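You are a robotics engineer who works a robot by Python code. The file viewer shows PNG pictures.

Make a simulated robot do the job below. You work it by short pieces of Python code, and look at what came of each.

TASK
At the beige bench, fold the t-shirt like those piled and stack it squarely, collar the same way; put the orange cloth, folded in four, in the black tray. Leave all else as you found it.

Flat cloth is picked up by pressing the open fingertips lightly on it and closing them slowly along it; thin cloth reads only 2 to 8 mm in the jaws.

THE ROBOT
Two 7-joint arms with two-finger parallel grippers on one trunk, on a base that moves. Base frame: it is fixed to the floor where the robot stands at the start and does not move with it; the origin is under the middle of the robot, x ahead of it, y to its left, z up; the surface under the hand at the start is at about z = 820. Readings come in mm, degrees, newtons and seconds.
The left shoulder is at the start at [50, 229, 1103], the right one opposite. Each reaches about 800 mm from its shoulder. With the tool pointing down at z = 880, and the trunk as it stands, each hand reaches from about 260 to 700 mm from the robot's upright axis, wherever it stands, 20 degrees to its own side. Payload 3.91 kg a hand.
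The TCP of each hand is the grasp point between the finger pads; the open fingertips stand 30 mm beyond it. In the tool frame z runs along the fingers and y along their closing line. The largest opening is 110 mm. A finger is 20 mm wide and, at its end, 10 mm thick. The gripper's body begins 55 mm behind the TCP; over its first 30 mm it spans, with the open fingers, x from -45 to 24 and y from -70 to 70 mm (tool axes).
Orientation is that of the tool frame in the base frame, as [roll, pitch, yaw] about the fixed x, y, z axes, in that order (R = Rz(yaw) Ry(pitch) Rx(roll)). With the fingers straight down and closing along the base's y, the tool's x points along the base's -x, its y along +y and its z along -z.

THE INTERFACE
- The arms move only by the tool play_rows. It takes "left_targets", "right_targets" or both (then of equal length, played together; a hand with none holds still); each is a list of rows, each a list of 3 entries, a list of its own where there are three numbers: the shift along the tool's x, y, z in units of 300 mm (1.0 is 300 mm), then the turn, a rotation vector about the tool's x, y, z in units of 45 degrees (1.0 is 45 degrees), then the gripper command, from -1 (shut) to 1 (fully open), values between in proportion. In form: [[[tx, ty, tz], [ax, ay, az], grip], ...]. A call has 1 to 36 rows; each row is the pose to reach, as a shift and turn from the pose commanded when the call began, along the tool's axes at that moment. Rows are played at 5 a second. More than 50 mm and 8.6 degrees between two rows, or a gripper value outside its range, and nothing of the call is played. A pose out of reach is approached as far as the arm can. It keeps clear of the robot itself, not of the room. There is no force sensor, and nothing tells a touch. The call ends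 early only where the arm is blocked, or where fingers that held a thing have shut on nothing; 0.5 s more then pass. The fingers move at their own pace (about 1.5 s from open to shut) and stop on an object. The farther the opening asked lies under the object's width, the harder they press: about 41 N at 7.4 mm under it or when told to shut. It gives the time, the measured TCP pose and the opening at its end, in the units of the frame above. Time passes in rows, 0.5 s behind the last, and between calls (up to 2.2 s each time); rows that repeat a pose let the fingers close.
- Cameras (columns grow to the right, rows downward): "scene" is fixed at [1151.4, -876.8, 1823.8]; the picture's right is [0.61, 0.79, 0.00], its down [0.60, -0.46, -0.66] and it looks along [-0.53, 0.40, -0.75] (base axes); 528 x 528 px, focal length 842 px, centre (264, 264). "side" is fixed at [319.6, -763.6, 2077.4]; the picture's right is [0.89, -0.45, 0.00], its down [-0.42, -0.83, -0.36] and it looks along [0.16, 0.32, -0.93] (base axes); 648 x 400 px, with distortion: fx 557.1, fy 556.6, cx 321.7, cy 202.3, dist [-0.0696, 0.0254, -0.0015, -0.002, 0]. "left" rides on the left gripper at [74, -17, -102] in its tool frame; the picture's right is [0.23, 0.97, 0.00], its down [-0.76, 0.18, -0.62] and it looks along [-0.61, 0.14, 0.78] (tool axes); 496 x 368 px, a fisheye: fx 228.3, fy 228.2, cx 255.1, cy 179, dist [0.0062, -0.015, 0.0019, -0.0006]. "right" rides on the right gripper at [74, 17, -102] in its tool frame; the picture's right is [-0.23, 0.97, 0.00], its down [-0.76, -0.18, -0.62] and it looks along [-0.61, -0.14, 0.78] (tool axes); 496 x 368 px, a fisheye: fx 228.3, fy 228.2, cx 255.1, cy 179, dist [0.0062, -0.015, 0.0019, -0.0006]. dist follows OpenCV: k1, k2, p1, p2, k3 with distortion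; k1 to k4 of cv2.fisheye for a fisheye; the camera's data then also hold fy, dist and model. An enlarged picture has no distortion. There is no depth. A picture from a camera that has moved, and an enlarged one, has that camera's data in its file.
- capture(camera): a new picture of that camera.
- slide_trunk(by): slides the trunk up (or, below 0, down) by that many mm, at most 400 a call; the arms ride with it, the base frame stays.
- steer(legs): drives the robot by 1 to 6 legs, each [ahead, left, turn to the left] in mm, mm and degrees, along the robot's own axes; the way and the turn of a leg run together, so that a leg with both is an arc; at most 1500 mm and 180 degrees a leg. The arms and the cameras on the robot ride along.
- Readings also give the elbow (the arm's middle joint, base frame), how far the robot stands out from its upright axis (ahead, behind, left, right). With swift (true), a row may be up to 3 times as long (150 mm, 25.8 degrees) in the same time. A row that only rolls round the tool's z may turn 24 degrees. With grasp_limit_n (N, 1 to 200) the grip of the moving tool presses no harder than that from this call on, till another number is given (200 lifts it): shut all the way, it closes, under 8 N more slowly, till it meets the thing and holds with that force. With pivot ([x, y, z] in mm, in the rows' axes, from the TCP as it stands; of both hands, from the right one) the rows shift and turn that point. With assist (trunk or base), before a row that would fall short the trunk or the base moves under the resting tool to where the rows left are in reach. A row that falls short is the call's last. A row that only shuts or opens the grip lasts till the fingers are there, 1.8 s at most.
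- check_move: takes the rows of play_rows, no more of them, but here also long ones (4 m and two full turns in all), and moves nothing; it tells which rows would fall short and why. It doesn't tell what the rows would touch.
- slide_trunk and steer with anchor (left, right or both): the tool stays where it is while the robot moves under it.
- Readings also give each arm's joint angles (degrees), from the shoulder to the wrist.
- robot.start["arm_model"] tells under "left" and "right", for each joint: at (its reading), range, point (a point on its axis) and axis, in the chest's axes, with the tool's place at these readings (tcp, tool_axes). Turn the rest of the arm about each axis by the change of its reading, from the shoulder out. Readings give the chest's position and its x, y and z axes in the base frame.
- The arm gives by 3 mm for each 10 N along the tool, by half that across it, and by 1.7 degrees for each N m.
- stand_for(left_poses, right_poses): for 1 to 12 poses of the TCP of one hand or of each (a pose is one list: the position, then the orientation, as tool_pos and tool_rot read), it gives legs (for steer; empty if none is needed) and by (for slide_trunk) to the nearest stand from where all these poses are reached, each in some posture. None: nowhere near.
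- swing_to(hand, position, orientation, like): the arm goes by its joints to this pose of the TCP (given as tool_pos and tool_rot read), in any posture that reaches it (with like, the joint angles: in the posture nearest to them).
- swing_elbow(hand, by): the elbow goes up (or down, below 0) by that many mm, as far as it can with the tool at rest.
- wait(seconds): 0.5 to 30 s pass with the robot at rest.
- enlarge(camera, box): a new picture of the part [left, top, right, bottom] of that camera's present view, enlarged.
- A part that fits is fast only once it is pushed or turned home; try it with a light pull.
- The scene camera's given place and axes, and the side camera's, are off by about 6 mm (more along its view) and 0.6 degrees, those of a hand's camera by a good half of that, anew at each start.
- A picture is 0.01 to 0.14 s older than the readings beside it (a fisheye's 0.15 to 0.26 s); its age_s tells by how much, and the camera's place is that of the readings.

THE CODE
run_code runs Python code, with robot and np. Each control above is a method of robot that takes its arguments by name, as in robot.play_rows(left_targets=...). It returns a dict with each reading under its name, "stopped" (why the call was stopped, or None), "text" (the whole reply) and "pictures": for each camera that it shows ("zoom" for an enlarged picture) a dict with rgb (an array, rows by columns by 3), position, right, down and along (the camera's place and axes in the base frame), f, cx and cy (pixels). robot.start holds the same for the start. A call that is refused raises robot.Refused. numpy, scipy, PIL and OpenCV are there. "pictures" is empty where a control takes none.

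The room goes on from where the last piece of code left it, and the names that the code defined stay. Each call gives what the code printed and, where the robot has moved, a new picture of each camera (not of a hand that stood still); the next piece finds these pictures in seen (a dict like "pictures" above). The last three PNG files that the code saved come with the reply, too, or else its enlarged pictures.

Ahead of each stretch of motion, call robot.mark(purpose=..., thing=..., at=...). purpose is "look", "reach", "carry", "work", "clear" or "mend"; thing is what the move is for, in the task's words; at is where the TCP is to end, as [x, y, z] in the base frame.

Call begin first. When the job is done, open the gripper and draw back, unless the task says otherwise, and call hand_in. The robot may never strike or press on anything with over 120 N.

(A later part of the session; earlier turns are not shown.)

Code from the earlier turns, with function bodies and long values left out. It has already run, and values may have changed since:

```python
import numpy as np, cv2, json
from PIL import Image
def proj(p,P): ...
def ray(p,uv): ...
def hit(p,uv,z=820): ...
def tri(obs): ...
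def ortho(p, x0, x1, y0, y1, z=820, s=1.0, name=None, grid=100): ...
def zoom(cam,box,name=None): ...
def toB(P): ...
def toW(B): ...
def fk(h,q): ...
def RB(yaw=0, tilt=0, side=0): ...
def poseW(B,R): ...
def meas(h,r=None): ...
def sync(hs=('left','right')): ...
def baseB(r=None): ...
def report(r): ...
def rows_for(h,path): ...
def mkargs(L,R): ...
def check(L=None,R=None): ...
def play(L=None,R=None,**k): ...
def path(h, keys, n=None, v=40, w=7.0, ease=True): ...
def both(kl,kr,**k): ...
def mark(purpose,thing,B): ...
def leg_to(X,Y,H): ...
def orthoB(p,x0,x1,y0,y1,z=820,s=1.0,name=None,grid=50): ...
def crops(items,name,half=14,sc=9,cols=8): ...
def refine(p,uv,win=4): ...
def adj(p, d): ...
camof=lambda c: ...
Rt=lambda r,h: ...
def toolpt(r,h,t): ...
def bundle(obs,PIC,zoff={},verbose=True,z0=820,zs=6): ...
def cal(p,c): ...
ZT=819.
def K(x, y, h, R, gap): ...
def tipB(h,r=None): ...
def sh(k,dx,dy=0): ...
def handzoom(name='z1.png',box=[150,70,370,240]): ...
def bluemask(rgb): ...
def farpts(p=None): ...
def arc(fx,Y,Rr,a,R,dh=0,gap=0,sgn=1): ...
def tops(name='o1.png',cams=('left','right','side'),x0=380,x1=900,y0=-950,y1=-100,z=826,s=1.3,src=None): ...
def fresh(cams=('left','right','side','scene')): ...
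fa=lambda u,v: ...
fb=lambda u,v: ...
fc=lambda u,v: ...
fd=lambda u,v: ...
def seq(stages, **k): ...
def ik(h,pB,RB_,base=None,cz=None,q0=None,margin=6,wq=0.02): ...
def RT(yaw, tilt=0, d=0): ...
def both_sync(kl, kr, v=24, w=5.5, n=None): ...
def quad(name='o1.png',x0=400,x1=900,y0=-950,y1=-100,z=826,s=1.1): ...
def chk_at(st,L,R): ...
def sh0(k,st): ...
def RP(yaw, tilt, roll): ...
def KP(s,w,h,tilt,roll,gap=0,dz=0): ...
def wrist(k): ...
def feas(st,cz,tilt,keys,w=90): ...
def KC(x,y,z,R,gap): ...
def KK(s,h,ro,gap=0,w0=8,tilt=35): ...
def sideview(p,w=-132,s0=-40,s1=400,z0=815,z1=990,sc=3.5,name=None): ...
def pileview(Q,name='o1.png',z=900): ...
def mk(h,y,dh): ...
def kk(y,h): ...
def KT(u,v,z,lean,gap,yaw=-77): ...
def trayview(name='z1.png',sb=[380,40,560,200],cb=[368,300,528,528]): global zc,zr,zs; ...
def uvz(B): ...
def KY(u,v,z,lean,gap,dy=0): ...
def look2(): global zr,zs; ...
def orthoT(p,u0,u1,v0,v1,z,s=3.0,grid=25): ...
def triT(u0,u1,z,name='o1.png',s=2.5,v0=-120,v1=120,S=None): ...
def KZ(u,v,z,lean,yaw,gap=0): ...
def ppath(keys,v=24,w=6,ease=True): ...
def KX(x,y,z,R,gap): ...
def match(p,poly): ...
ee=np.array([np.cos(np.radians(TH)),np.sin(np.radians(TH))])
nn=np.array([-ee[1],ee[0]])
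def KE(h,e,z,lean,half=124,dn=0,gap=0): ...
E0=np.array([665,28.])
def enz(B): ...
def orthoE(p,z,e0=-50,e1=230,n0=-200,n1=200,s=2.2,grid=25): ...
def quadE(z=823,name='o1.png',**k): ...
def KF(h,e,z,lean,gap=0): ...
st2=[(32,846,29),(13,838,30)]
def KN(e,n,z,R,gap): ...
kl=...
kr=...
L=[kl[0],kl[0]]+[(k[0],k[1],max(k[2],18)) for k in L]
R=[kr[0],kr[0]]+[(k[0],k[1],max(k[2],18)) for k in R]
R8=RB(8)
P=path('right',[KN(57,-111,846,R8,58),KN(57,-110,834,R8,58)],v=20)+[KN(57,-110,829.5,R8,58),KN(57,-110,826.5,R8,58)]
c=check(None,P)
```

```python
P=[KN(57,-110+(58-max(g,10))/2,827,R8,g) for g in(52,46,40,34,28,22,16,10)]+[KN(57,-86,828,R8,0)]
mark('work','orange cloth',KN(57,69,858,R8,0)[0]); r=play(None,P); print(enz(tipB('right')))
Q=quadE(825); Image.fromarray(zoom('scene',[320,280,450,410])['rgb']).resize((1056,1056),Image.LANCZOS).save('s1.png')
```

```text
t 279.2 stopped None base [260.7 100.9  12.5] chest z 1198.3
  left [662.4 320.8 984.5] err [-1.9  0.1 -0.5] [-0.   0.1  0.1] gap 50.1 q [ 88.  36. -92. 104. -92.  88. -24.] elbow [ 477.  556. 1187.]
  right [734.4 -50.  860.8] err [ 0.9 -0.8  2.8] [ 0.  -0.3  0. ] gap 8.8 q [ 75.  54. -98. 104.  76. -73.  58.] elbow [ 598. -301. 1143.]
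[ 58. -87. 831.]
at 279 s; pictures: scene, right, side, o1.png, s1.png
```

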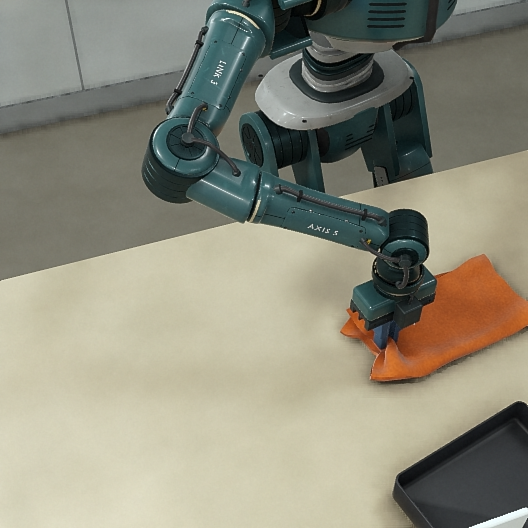

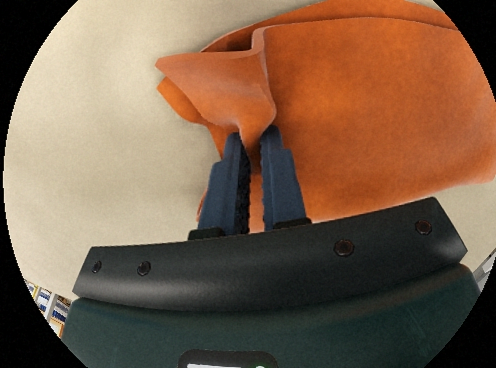

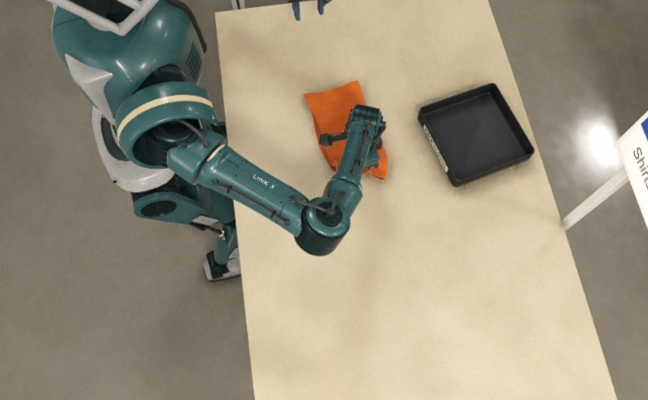

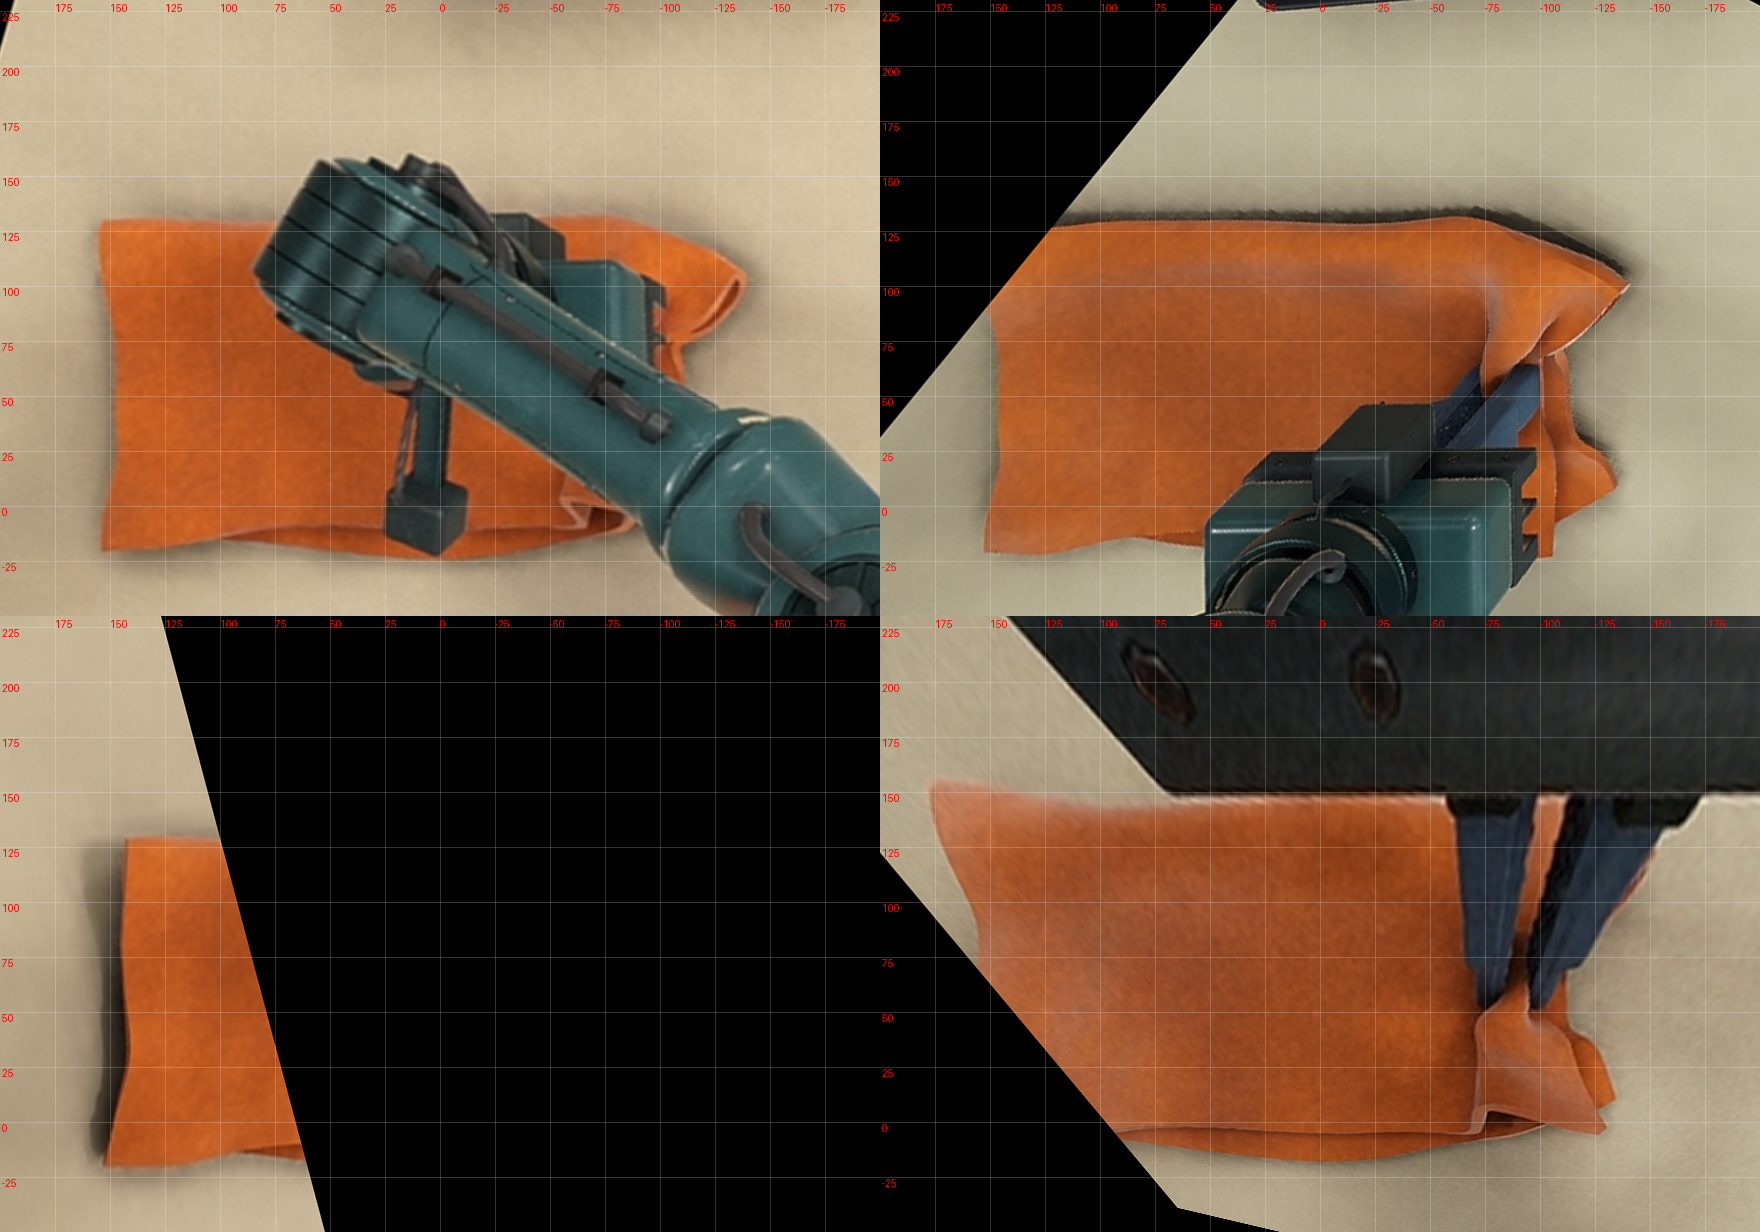

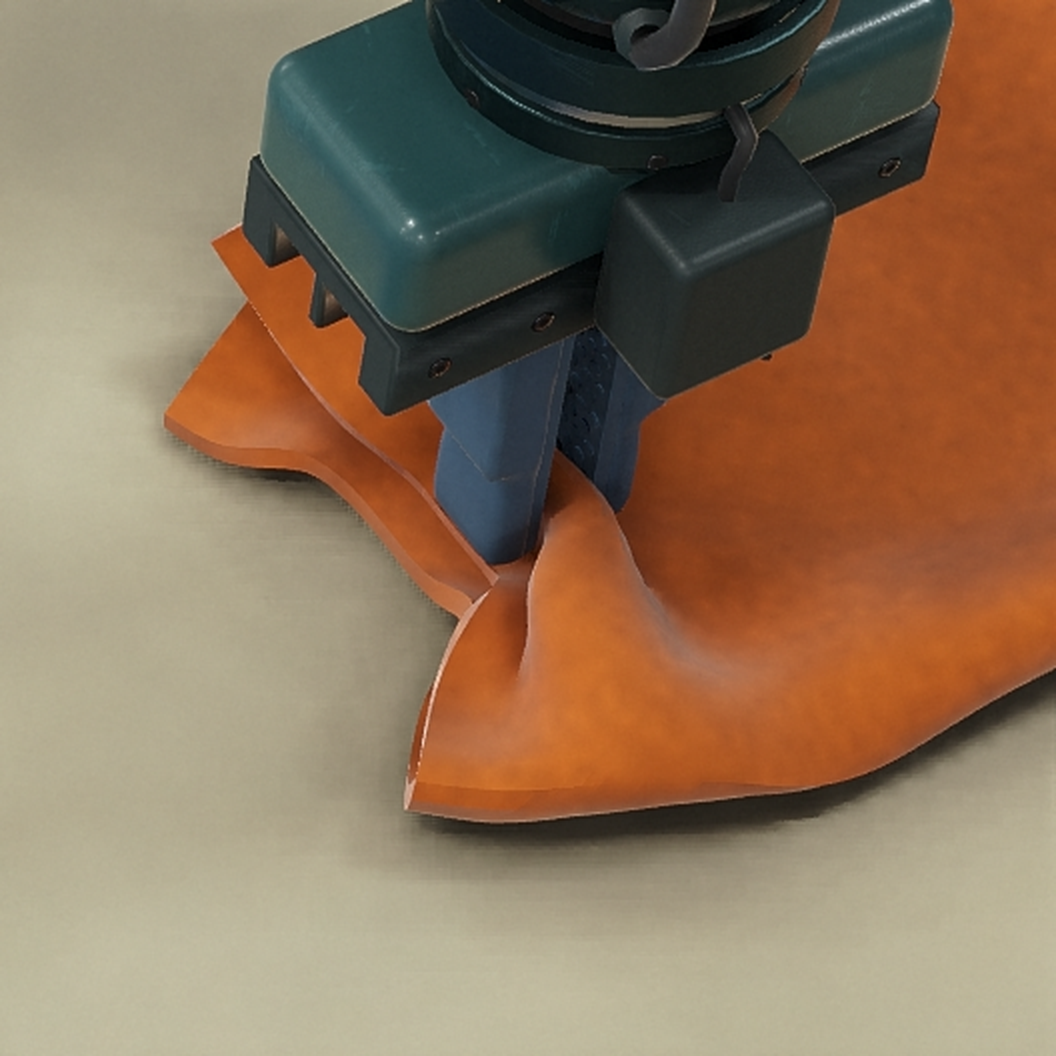

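```python
P=path('right',[KN(57,-80,851,R8,0),KN(57,-52,880,R8,0),KN(57,-5,894,R8,0),KN(57,42,882,R8,0),KN(57,69,862,R8,0)],v=18); print(len(P))
c=check(None,P)
def lookE(z=830,cb=[370,220,528,400],rb=[100,0,400,270]):
    global Q
    Q=quadE(z)
    W=Image.new('RGB',(1900,950)); W.paste(Image.fromarray(zoom('scene',cb)['rgb']).resize((950,950),Image.LANCZOS),(0,0)); W.paste(Image.fromarray(zoom('right',rb)['rgb']).resize((950,950),Image.LANCZOS),(950,0)); W.save('s1.png')
if 'every row' in c['text']:
    r=play(None,P); lookE()
```

```text
14
every row is in reach
t 282.4 stopped None base [260.7 100.9  12.5] chest z 1197.0
  left [662.7 320.8 984.3] err [-1.6  0.1 -0.7] [-0.   0.2  0.1] gap 50.1 q [ 88.  36. -91. 104. -92.  88. -24.] elbow [ 477.  556. 1187.]
  right [711.8 103.4 891.7] err [-0.  -0.8 -0.3] [-0. -0. -0.] gap 8.8 q [ 77.  30. -95.  98.  78. -81.  74.] elbow [ 653. -187. 1134.]
at 282 s; pictures: scene, right, side, o1.png, s1.png
```

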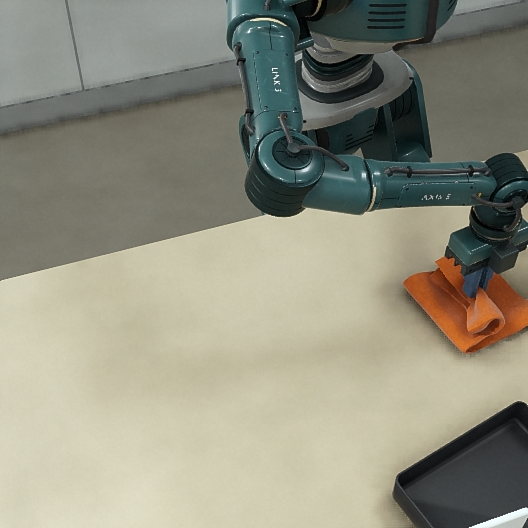

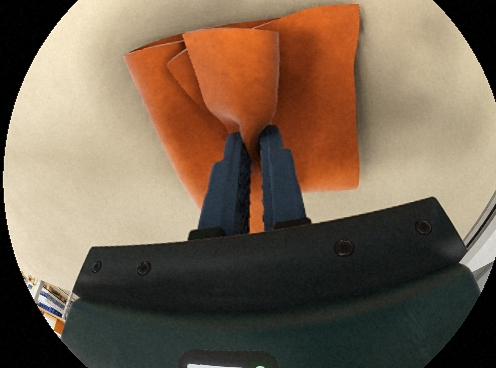

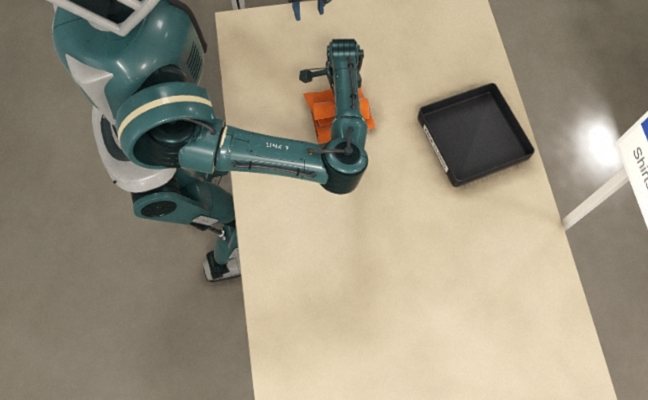

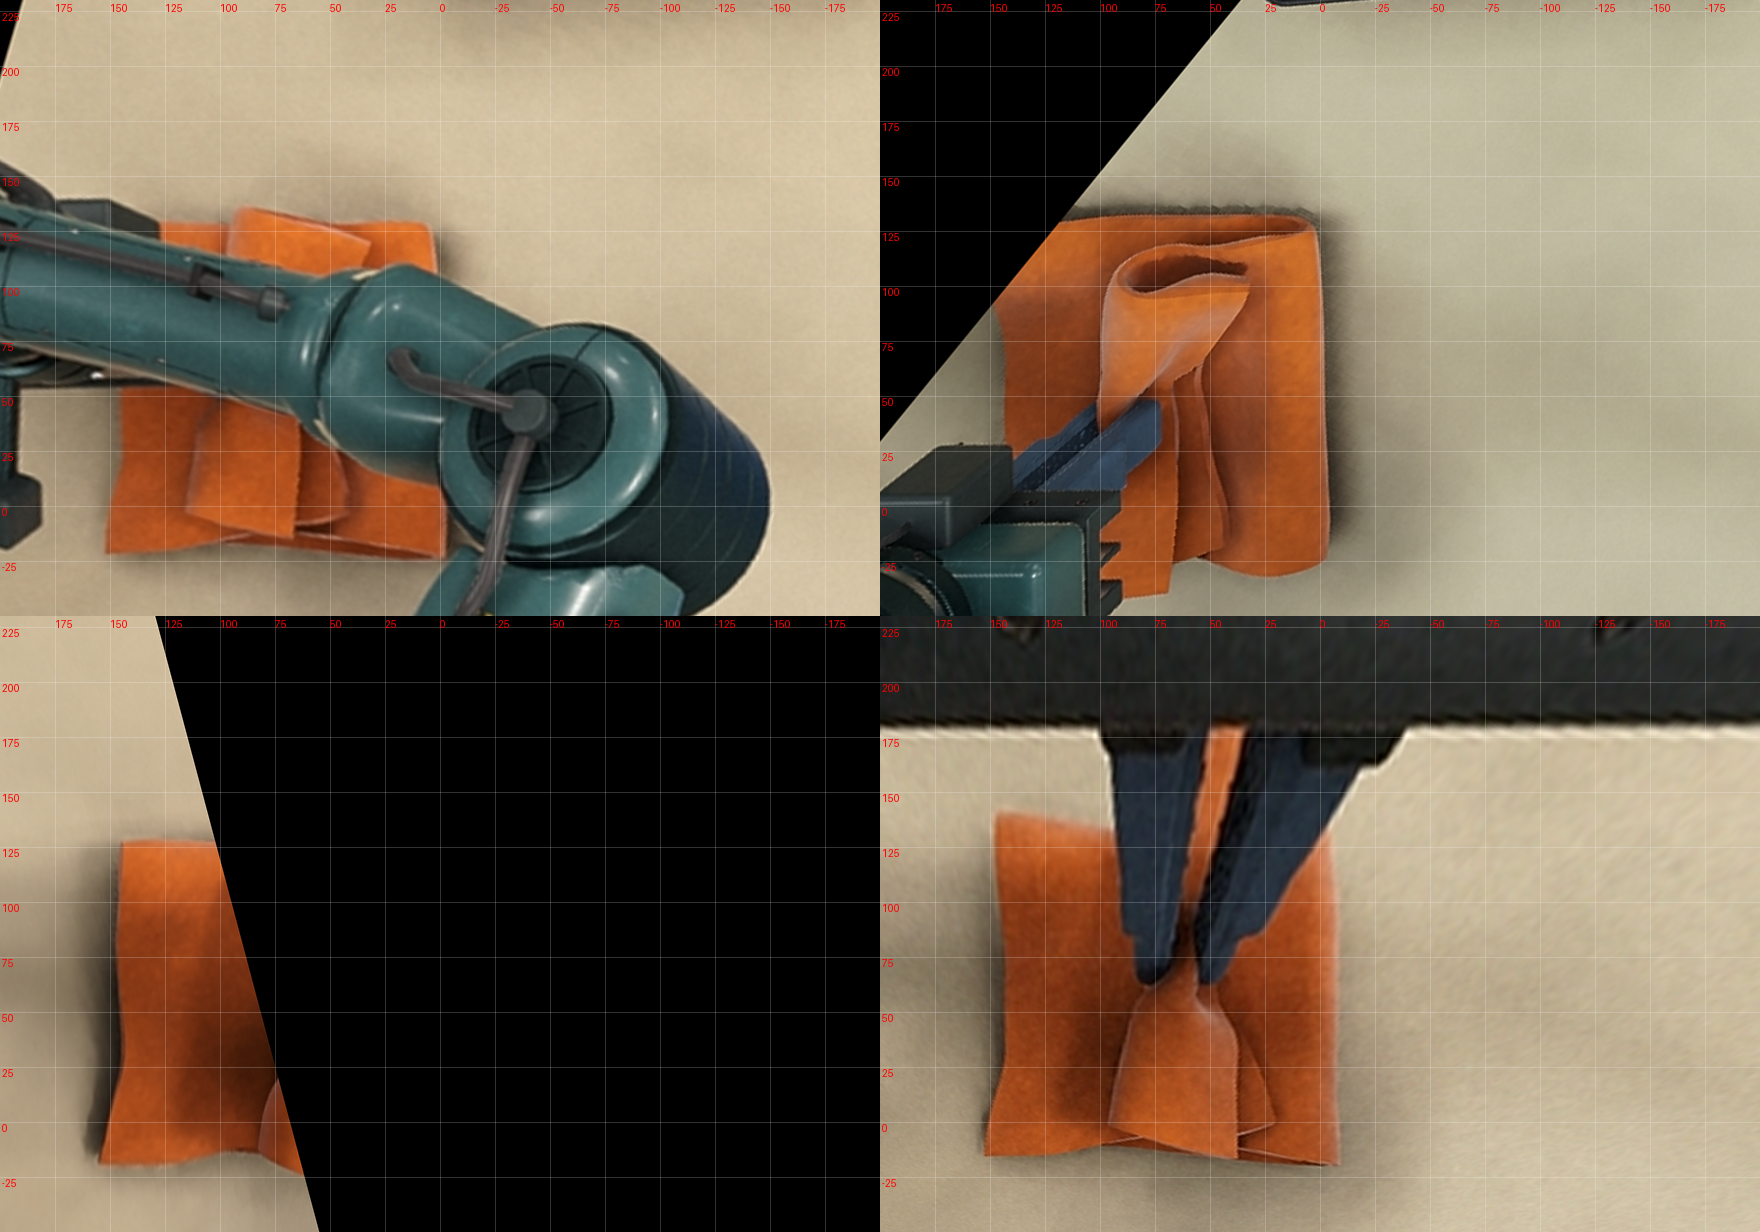

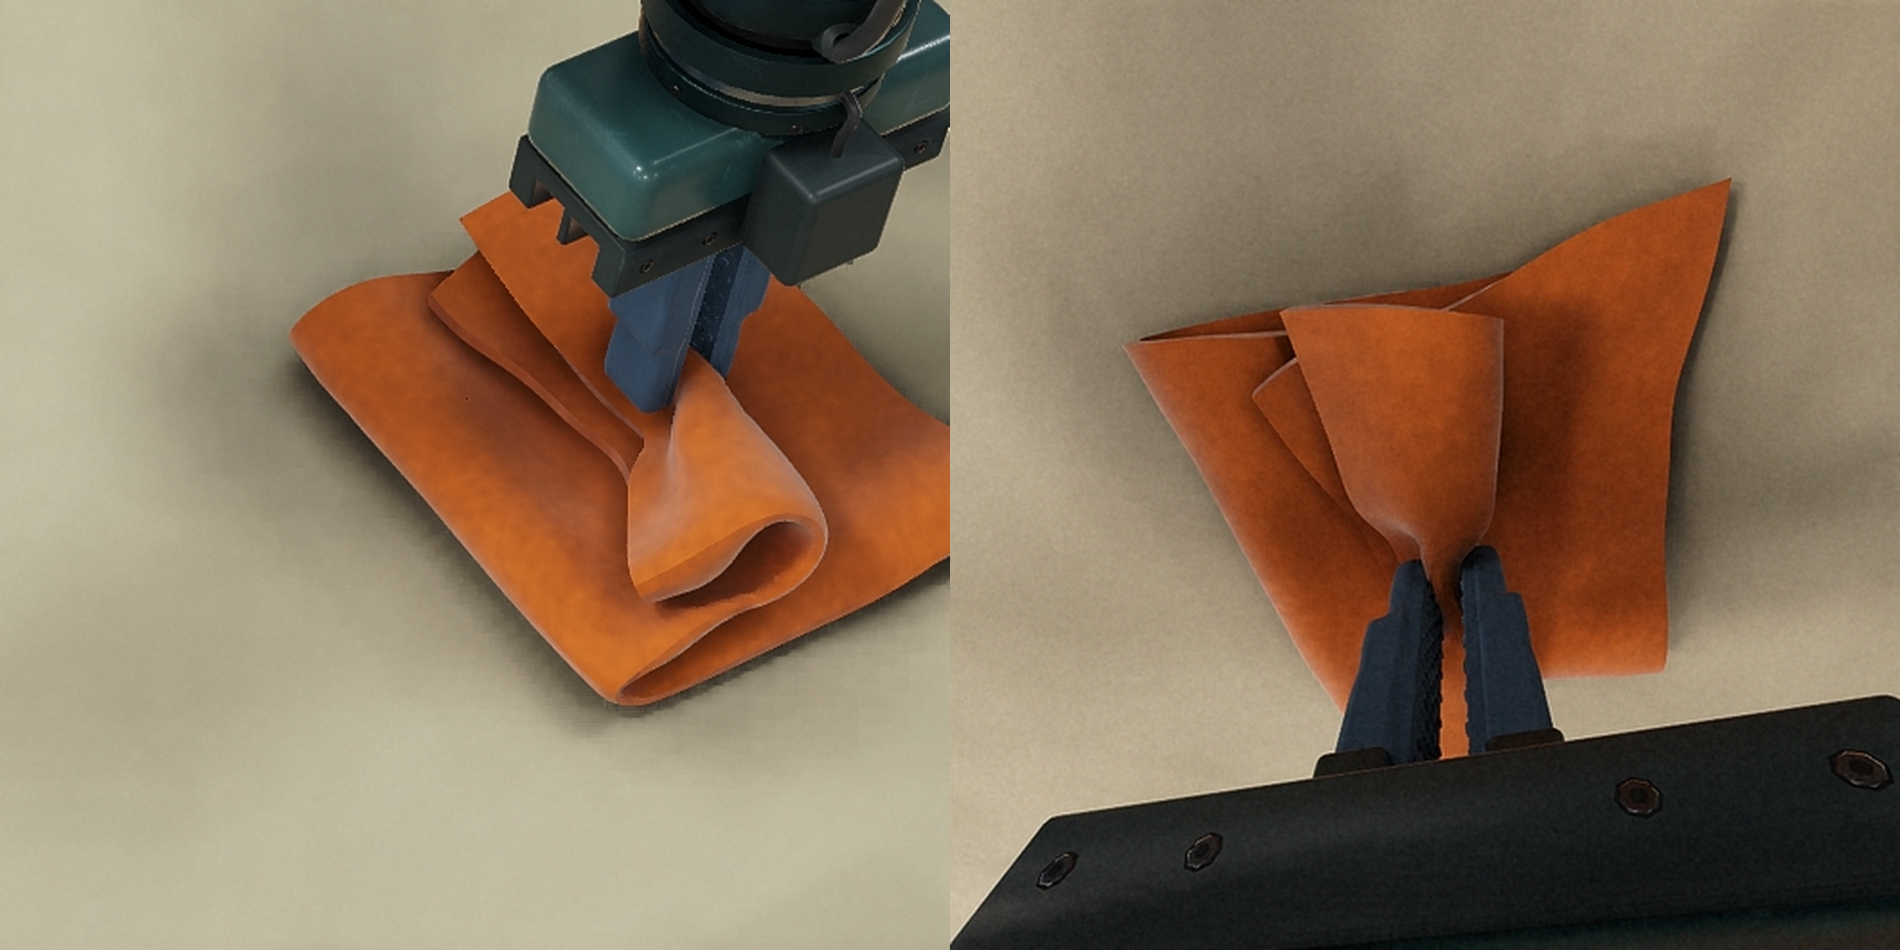

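```python
def RS(t): return RT(8,t,98)
def KS(e,n,zl,t,gap):
    # zl: told height of the trailing finger's lowest edge
    R=RS(t); p=E0+e*ee+n*nn; return K(p[0],p[1],zl-ZT,R,gap)
P=[KN(57,73,859,R8,0),KN(57,75,857,R8,0),KS(57,75,857,1,24),KS(57,75,857,3,50),KS(57,74,856,6,72),KS(57,73,855,9,86),KS(57,73,853,10,86)]
c=check(None,P)
if 'every row' in c['text']:
    r=play(None,P); lookE()
```

```text
every row is in reach
t 284.1 stopped None base [260.7 100.9  12.5] chest z 1197.0
  left [662.7 320.9 984.2] err [-1.5  0.2 -0.8] [-0.   0.2  0.1] gap 50.1 q [ 88.  36. -91. 104. -92.  88. -24.] elbow [ 477.  556. 1187.]
  right [711.9 102.2 892.2] err [-0.1 -0.9  0.5] [ 0.1 -0.1  0. ] gap 85.5 q [ 74.  36. -91. 101.  79. -73.  70.] elbow [ 641. -219. 1124.]
at 284 s; pictures: scene, right, side, o1.png, s1.png
```

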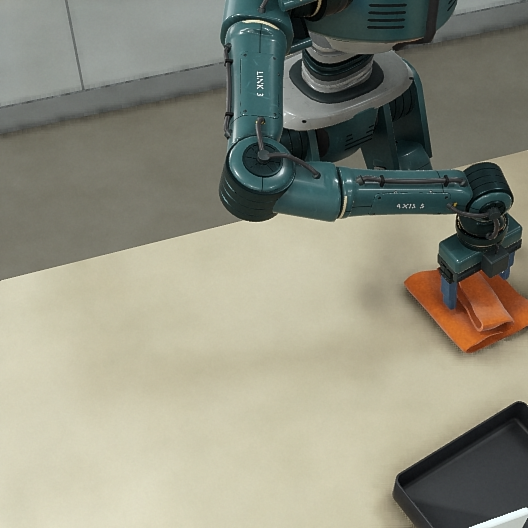

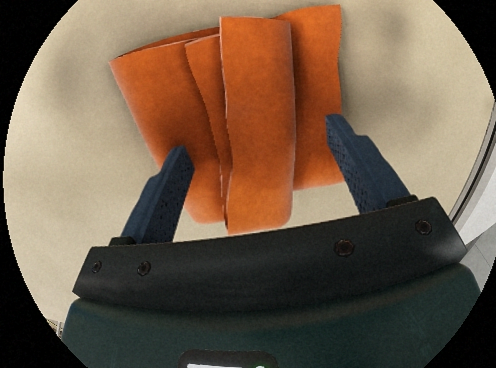

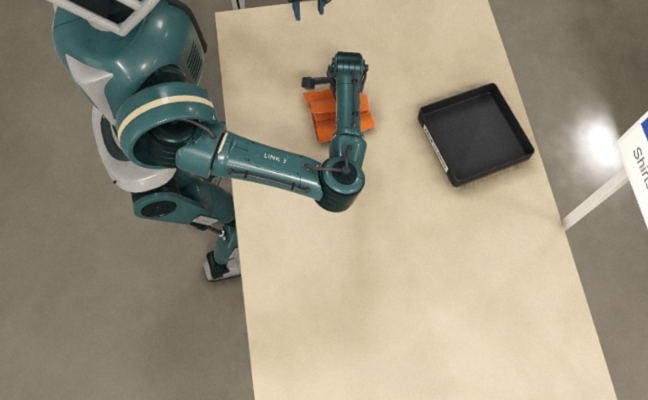

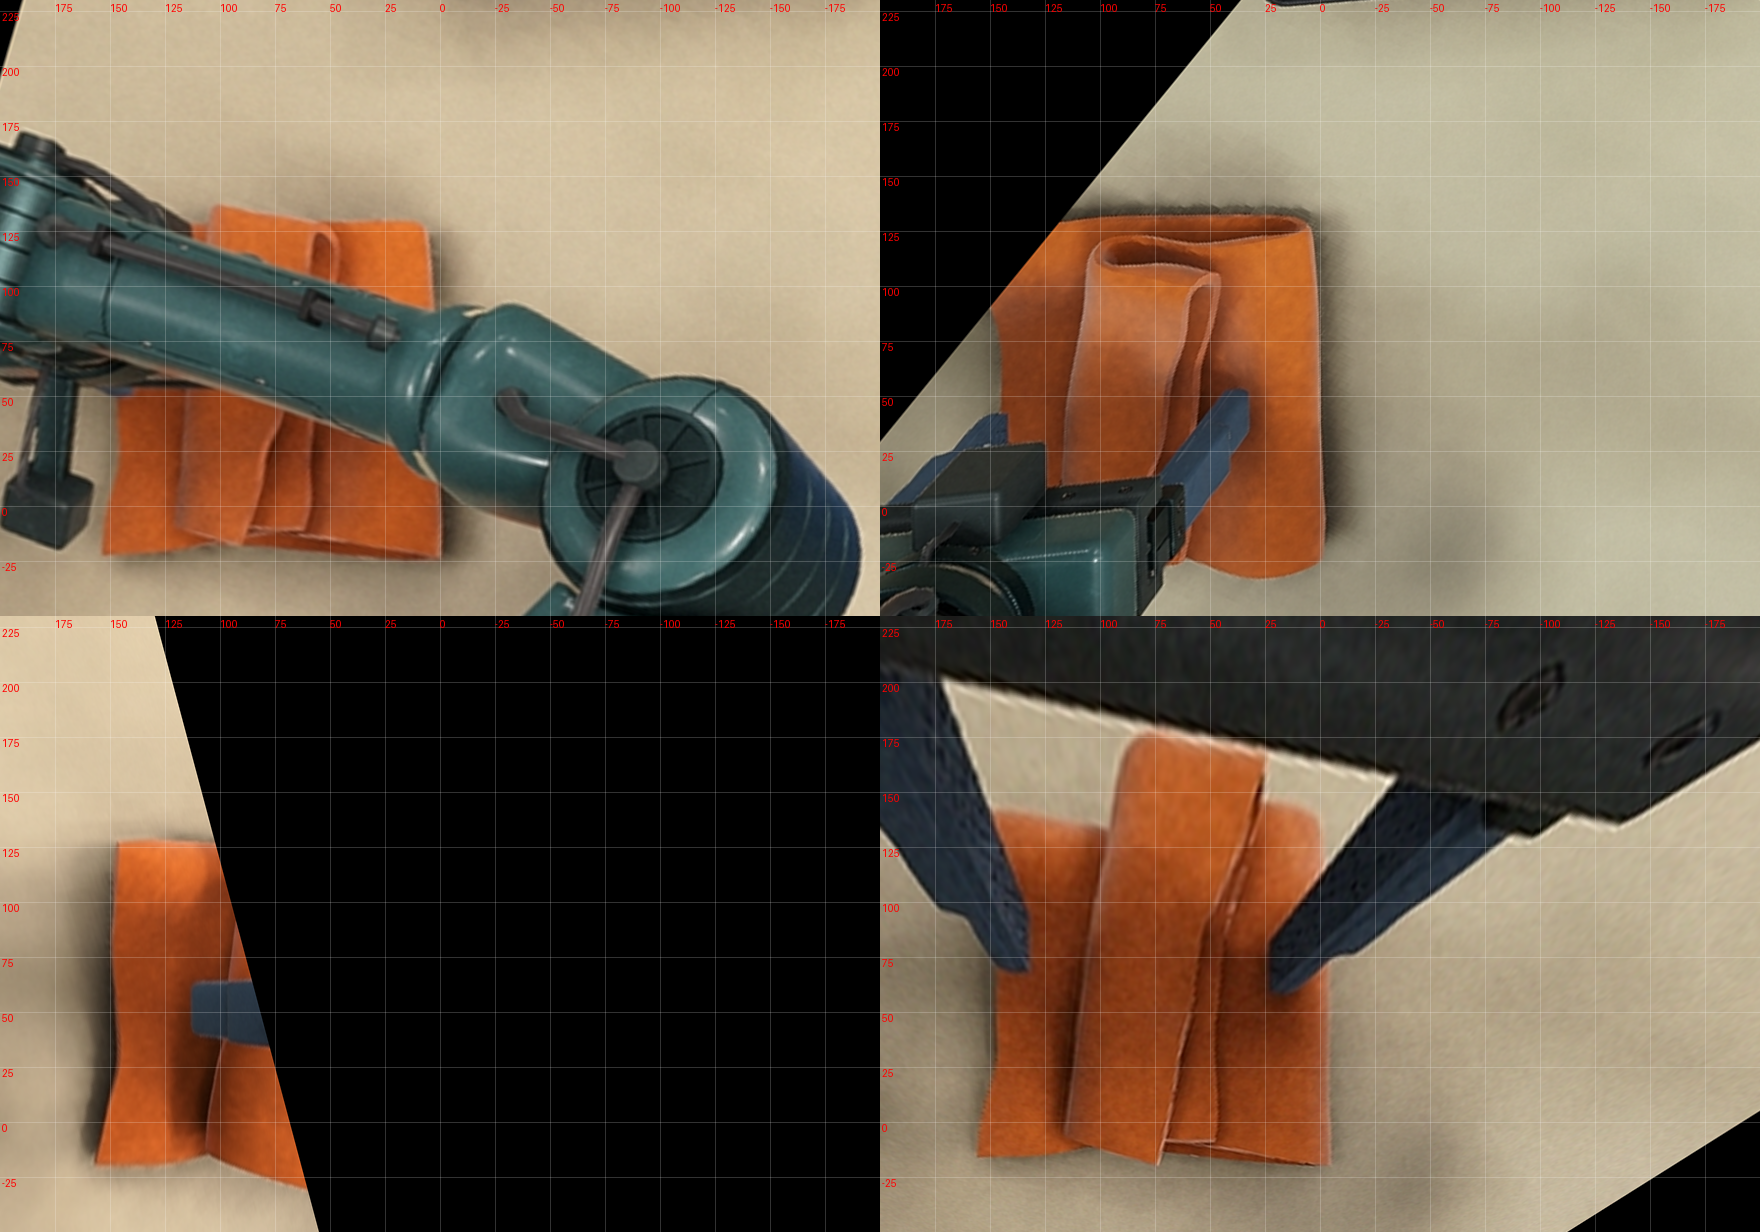

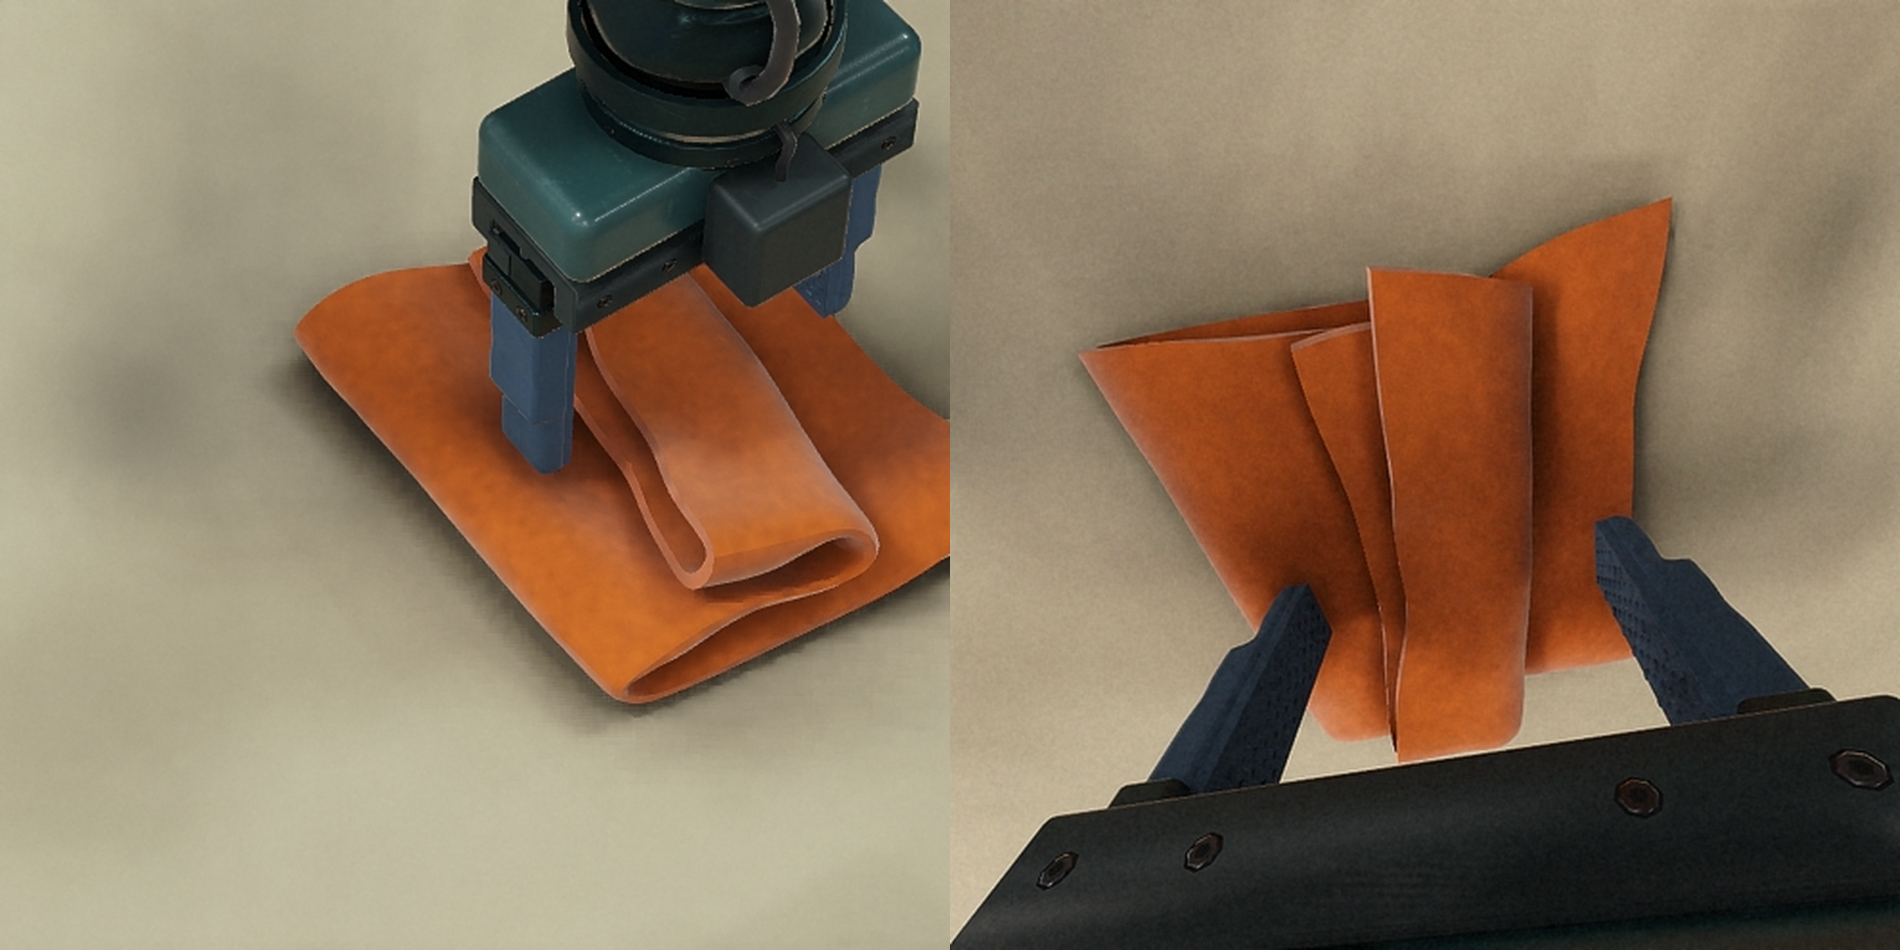

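```python
zc=zoom('scene',[370,220,528,400]); zr=zoom('right',[100,0,400,270]); cc,cr=cal(zc,'scene'),cal(zr,'right'); b,c_=528/950,496/950
def m2(ps,poly):
    poly=np.array(poly,float); C=np.concatenate([np.linspace(poly[i],poly[i+1],40) for i in range(len(poly)-1)])
    X,e=min((tri([(cc,np.array(ps)*b),(cr,q*c_)]) for q in C),key=lambda t:t[1][0]); return enz(toB(X)),float(e[0])
inner=[(342,348),(362,400),(390,460),(415,510),(426,570),(434,640),(440,730)]
outer=[(419,269),(425,380),(437,470),(447,560),(456,610),(447,690),(448,755)]
for p in[(580,402),(605,435),(630,467),(650,520)]: print('inner',p,m2(p,inner))
for p in[(590,335),(610,385),(650,440),(670,490)]: print('outer',p,m2(p,outer))
X,e=tri([(cc,np.array((470,258))*b),(cr,np.array((342,348))*c_)]); print('inner corner',enz(toB(X)),e)
X,e=tri([(cc,np.array((297,335))*b),(cr,np.array((130,353))*c_)]); print('fold near end',enz(toB(X)),e)
X,e=tri([(cc,np.array((566,466))*b),(cr,np.array((381,630))*c_)]); print('finger inner far corner',enz(toB(X)),e)
p,R=meas('right'); print('told',enz(p+30*R[:,2]-42.8*R[:,1]-10*R[:,0]))
Image.fromarray(zoom('scene',[430,280,510,360])['rgb']).resize((1056,1056),Image.LANCZOS).save('s1.png')
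```

```text
inner (580, 402) (array([ 42.,  52., 841.]), 0.0)
inner (605, 435) (array([ 56.,  49., 843.]), 0.0)
inner (630, 467) (array([ 72.,  46., 847.]), 0.0)
inner (650, 520) (array([ 87.,  42., 843.]), 0.0)
outer (590, 335) (array([ 29.,  62., 852.]), 0.0)
outer (610, 385) (array([ 44.,  59., 847.]), 0.1)
outer (650, 440) (array([ 67.,  56., 849.]), 0.0)
outer (670, 490) (array([ 85.,  49., 850.]), 0.0)
inner corner [-10.  49. 852.] [np.float64(1.6), np.float64(1.6)]
fold near end [-20.  -3. 834.] [np.float64(0.6), np.float64(0.6)]
finger inner far corner [ 67.  28. 852.] [np.float64(1.4), np.float64(1.4)]
told [ 67.  30. 855.]
at 284 s; pictures: s1.png
```

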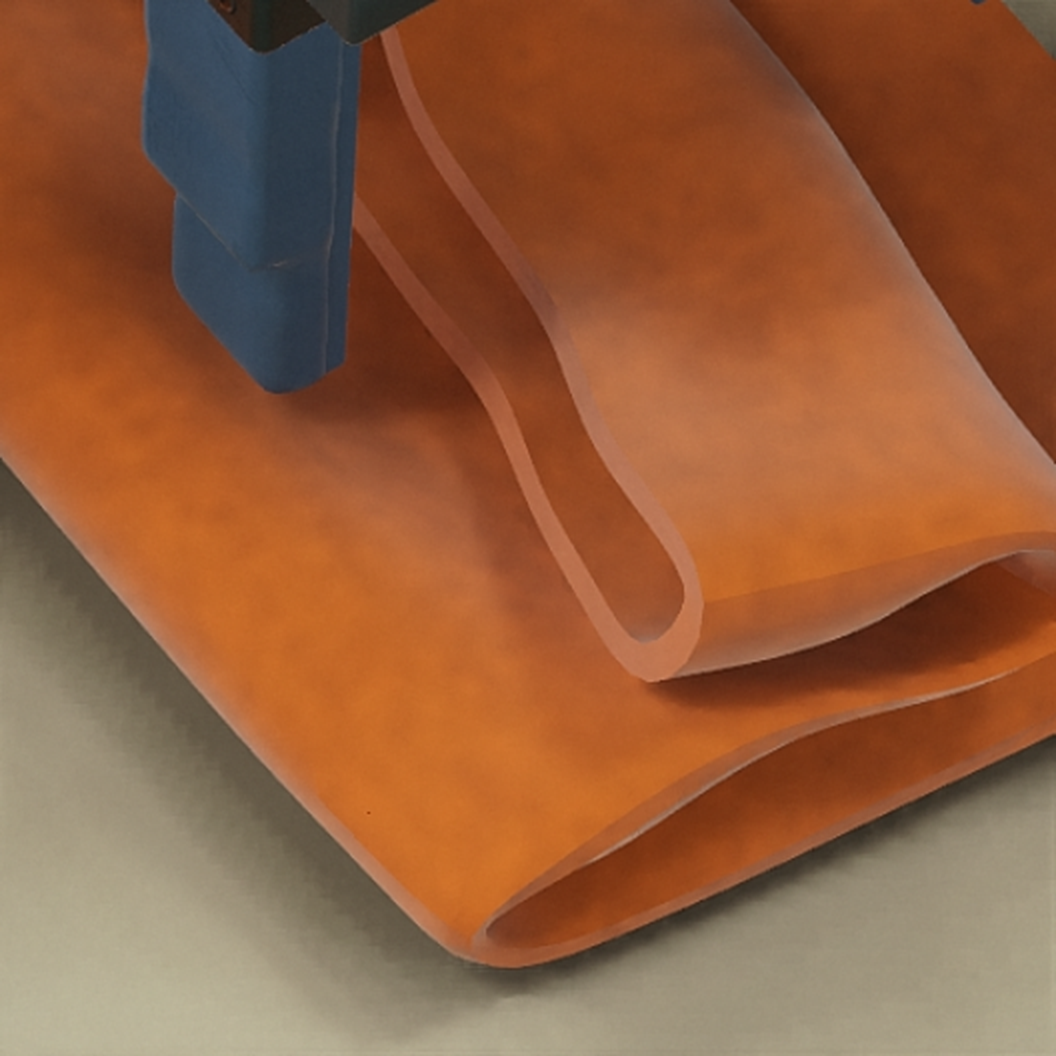

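```python
def KB(e,nf,z,t,gap): return KS(e,nf+gap/2*np.cos(np.radians(t)),z,t,gap)
P=[KB(64,33,853,7,94),KB(70,37,852,4,102),KB(71,42,850,1,104),KB(71,47,848,0,104),KB(71,54,847,0,104),KB(71,63,846.5,0,104),KB(71,73,846,0,104),KB(71,83,846,0,104),KB(71,90,846,0,104)]
c=check(None,P)
if 'every row' in c['text']:
    r=play(None,P); lookE()
```

```text
every row is in reach
t 286.2 stopped None base [260.7 100.9  12.5] chest z 1199.6
  left [662.7 320.9 984.2] err [-1.5  0.2 -0.8] [-0.   0.2  0.1] gap 50.1 q [ 88.  36. -92. 104. -92.  88. -24.] elbow [ 477.  556. 1188.]
  right [715.6 178.  876.1] err [ 0.1 -0.5  0.1] [-0.1  0.1  0. ] gap 104.3 q [ 75.  16. -94.  84.  77. -80.  75.] elbow [ 658. -112. 1121.]
at 286 s; pictures: scene, right, side, o1.png, s1.png
```

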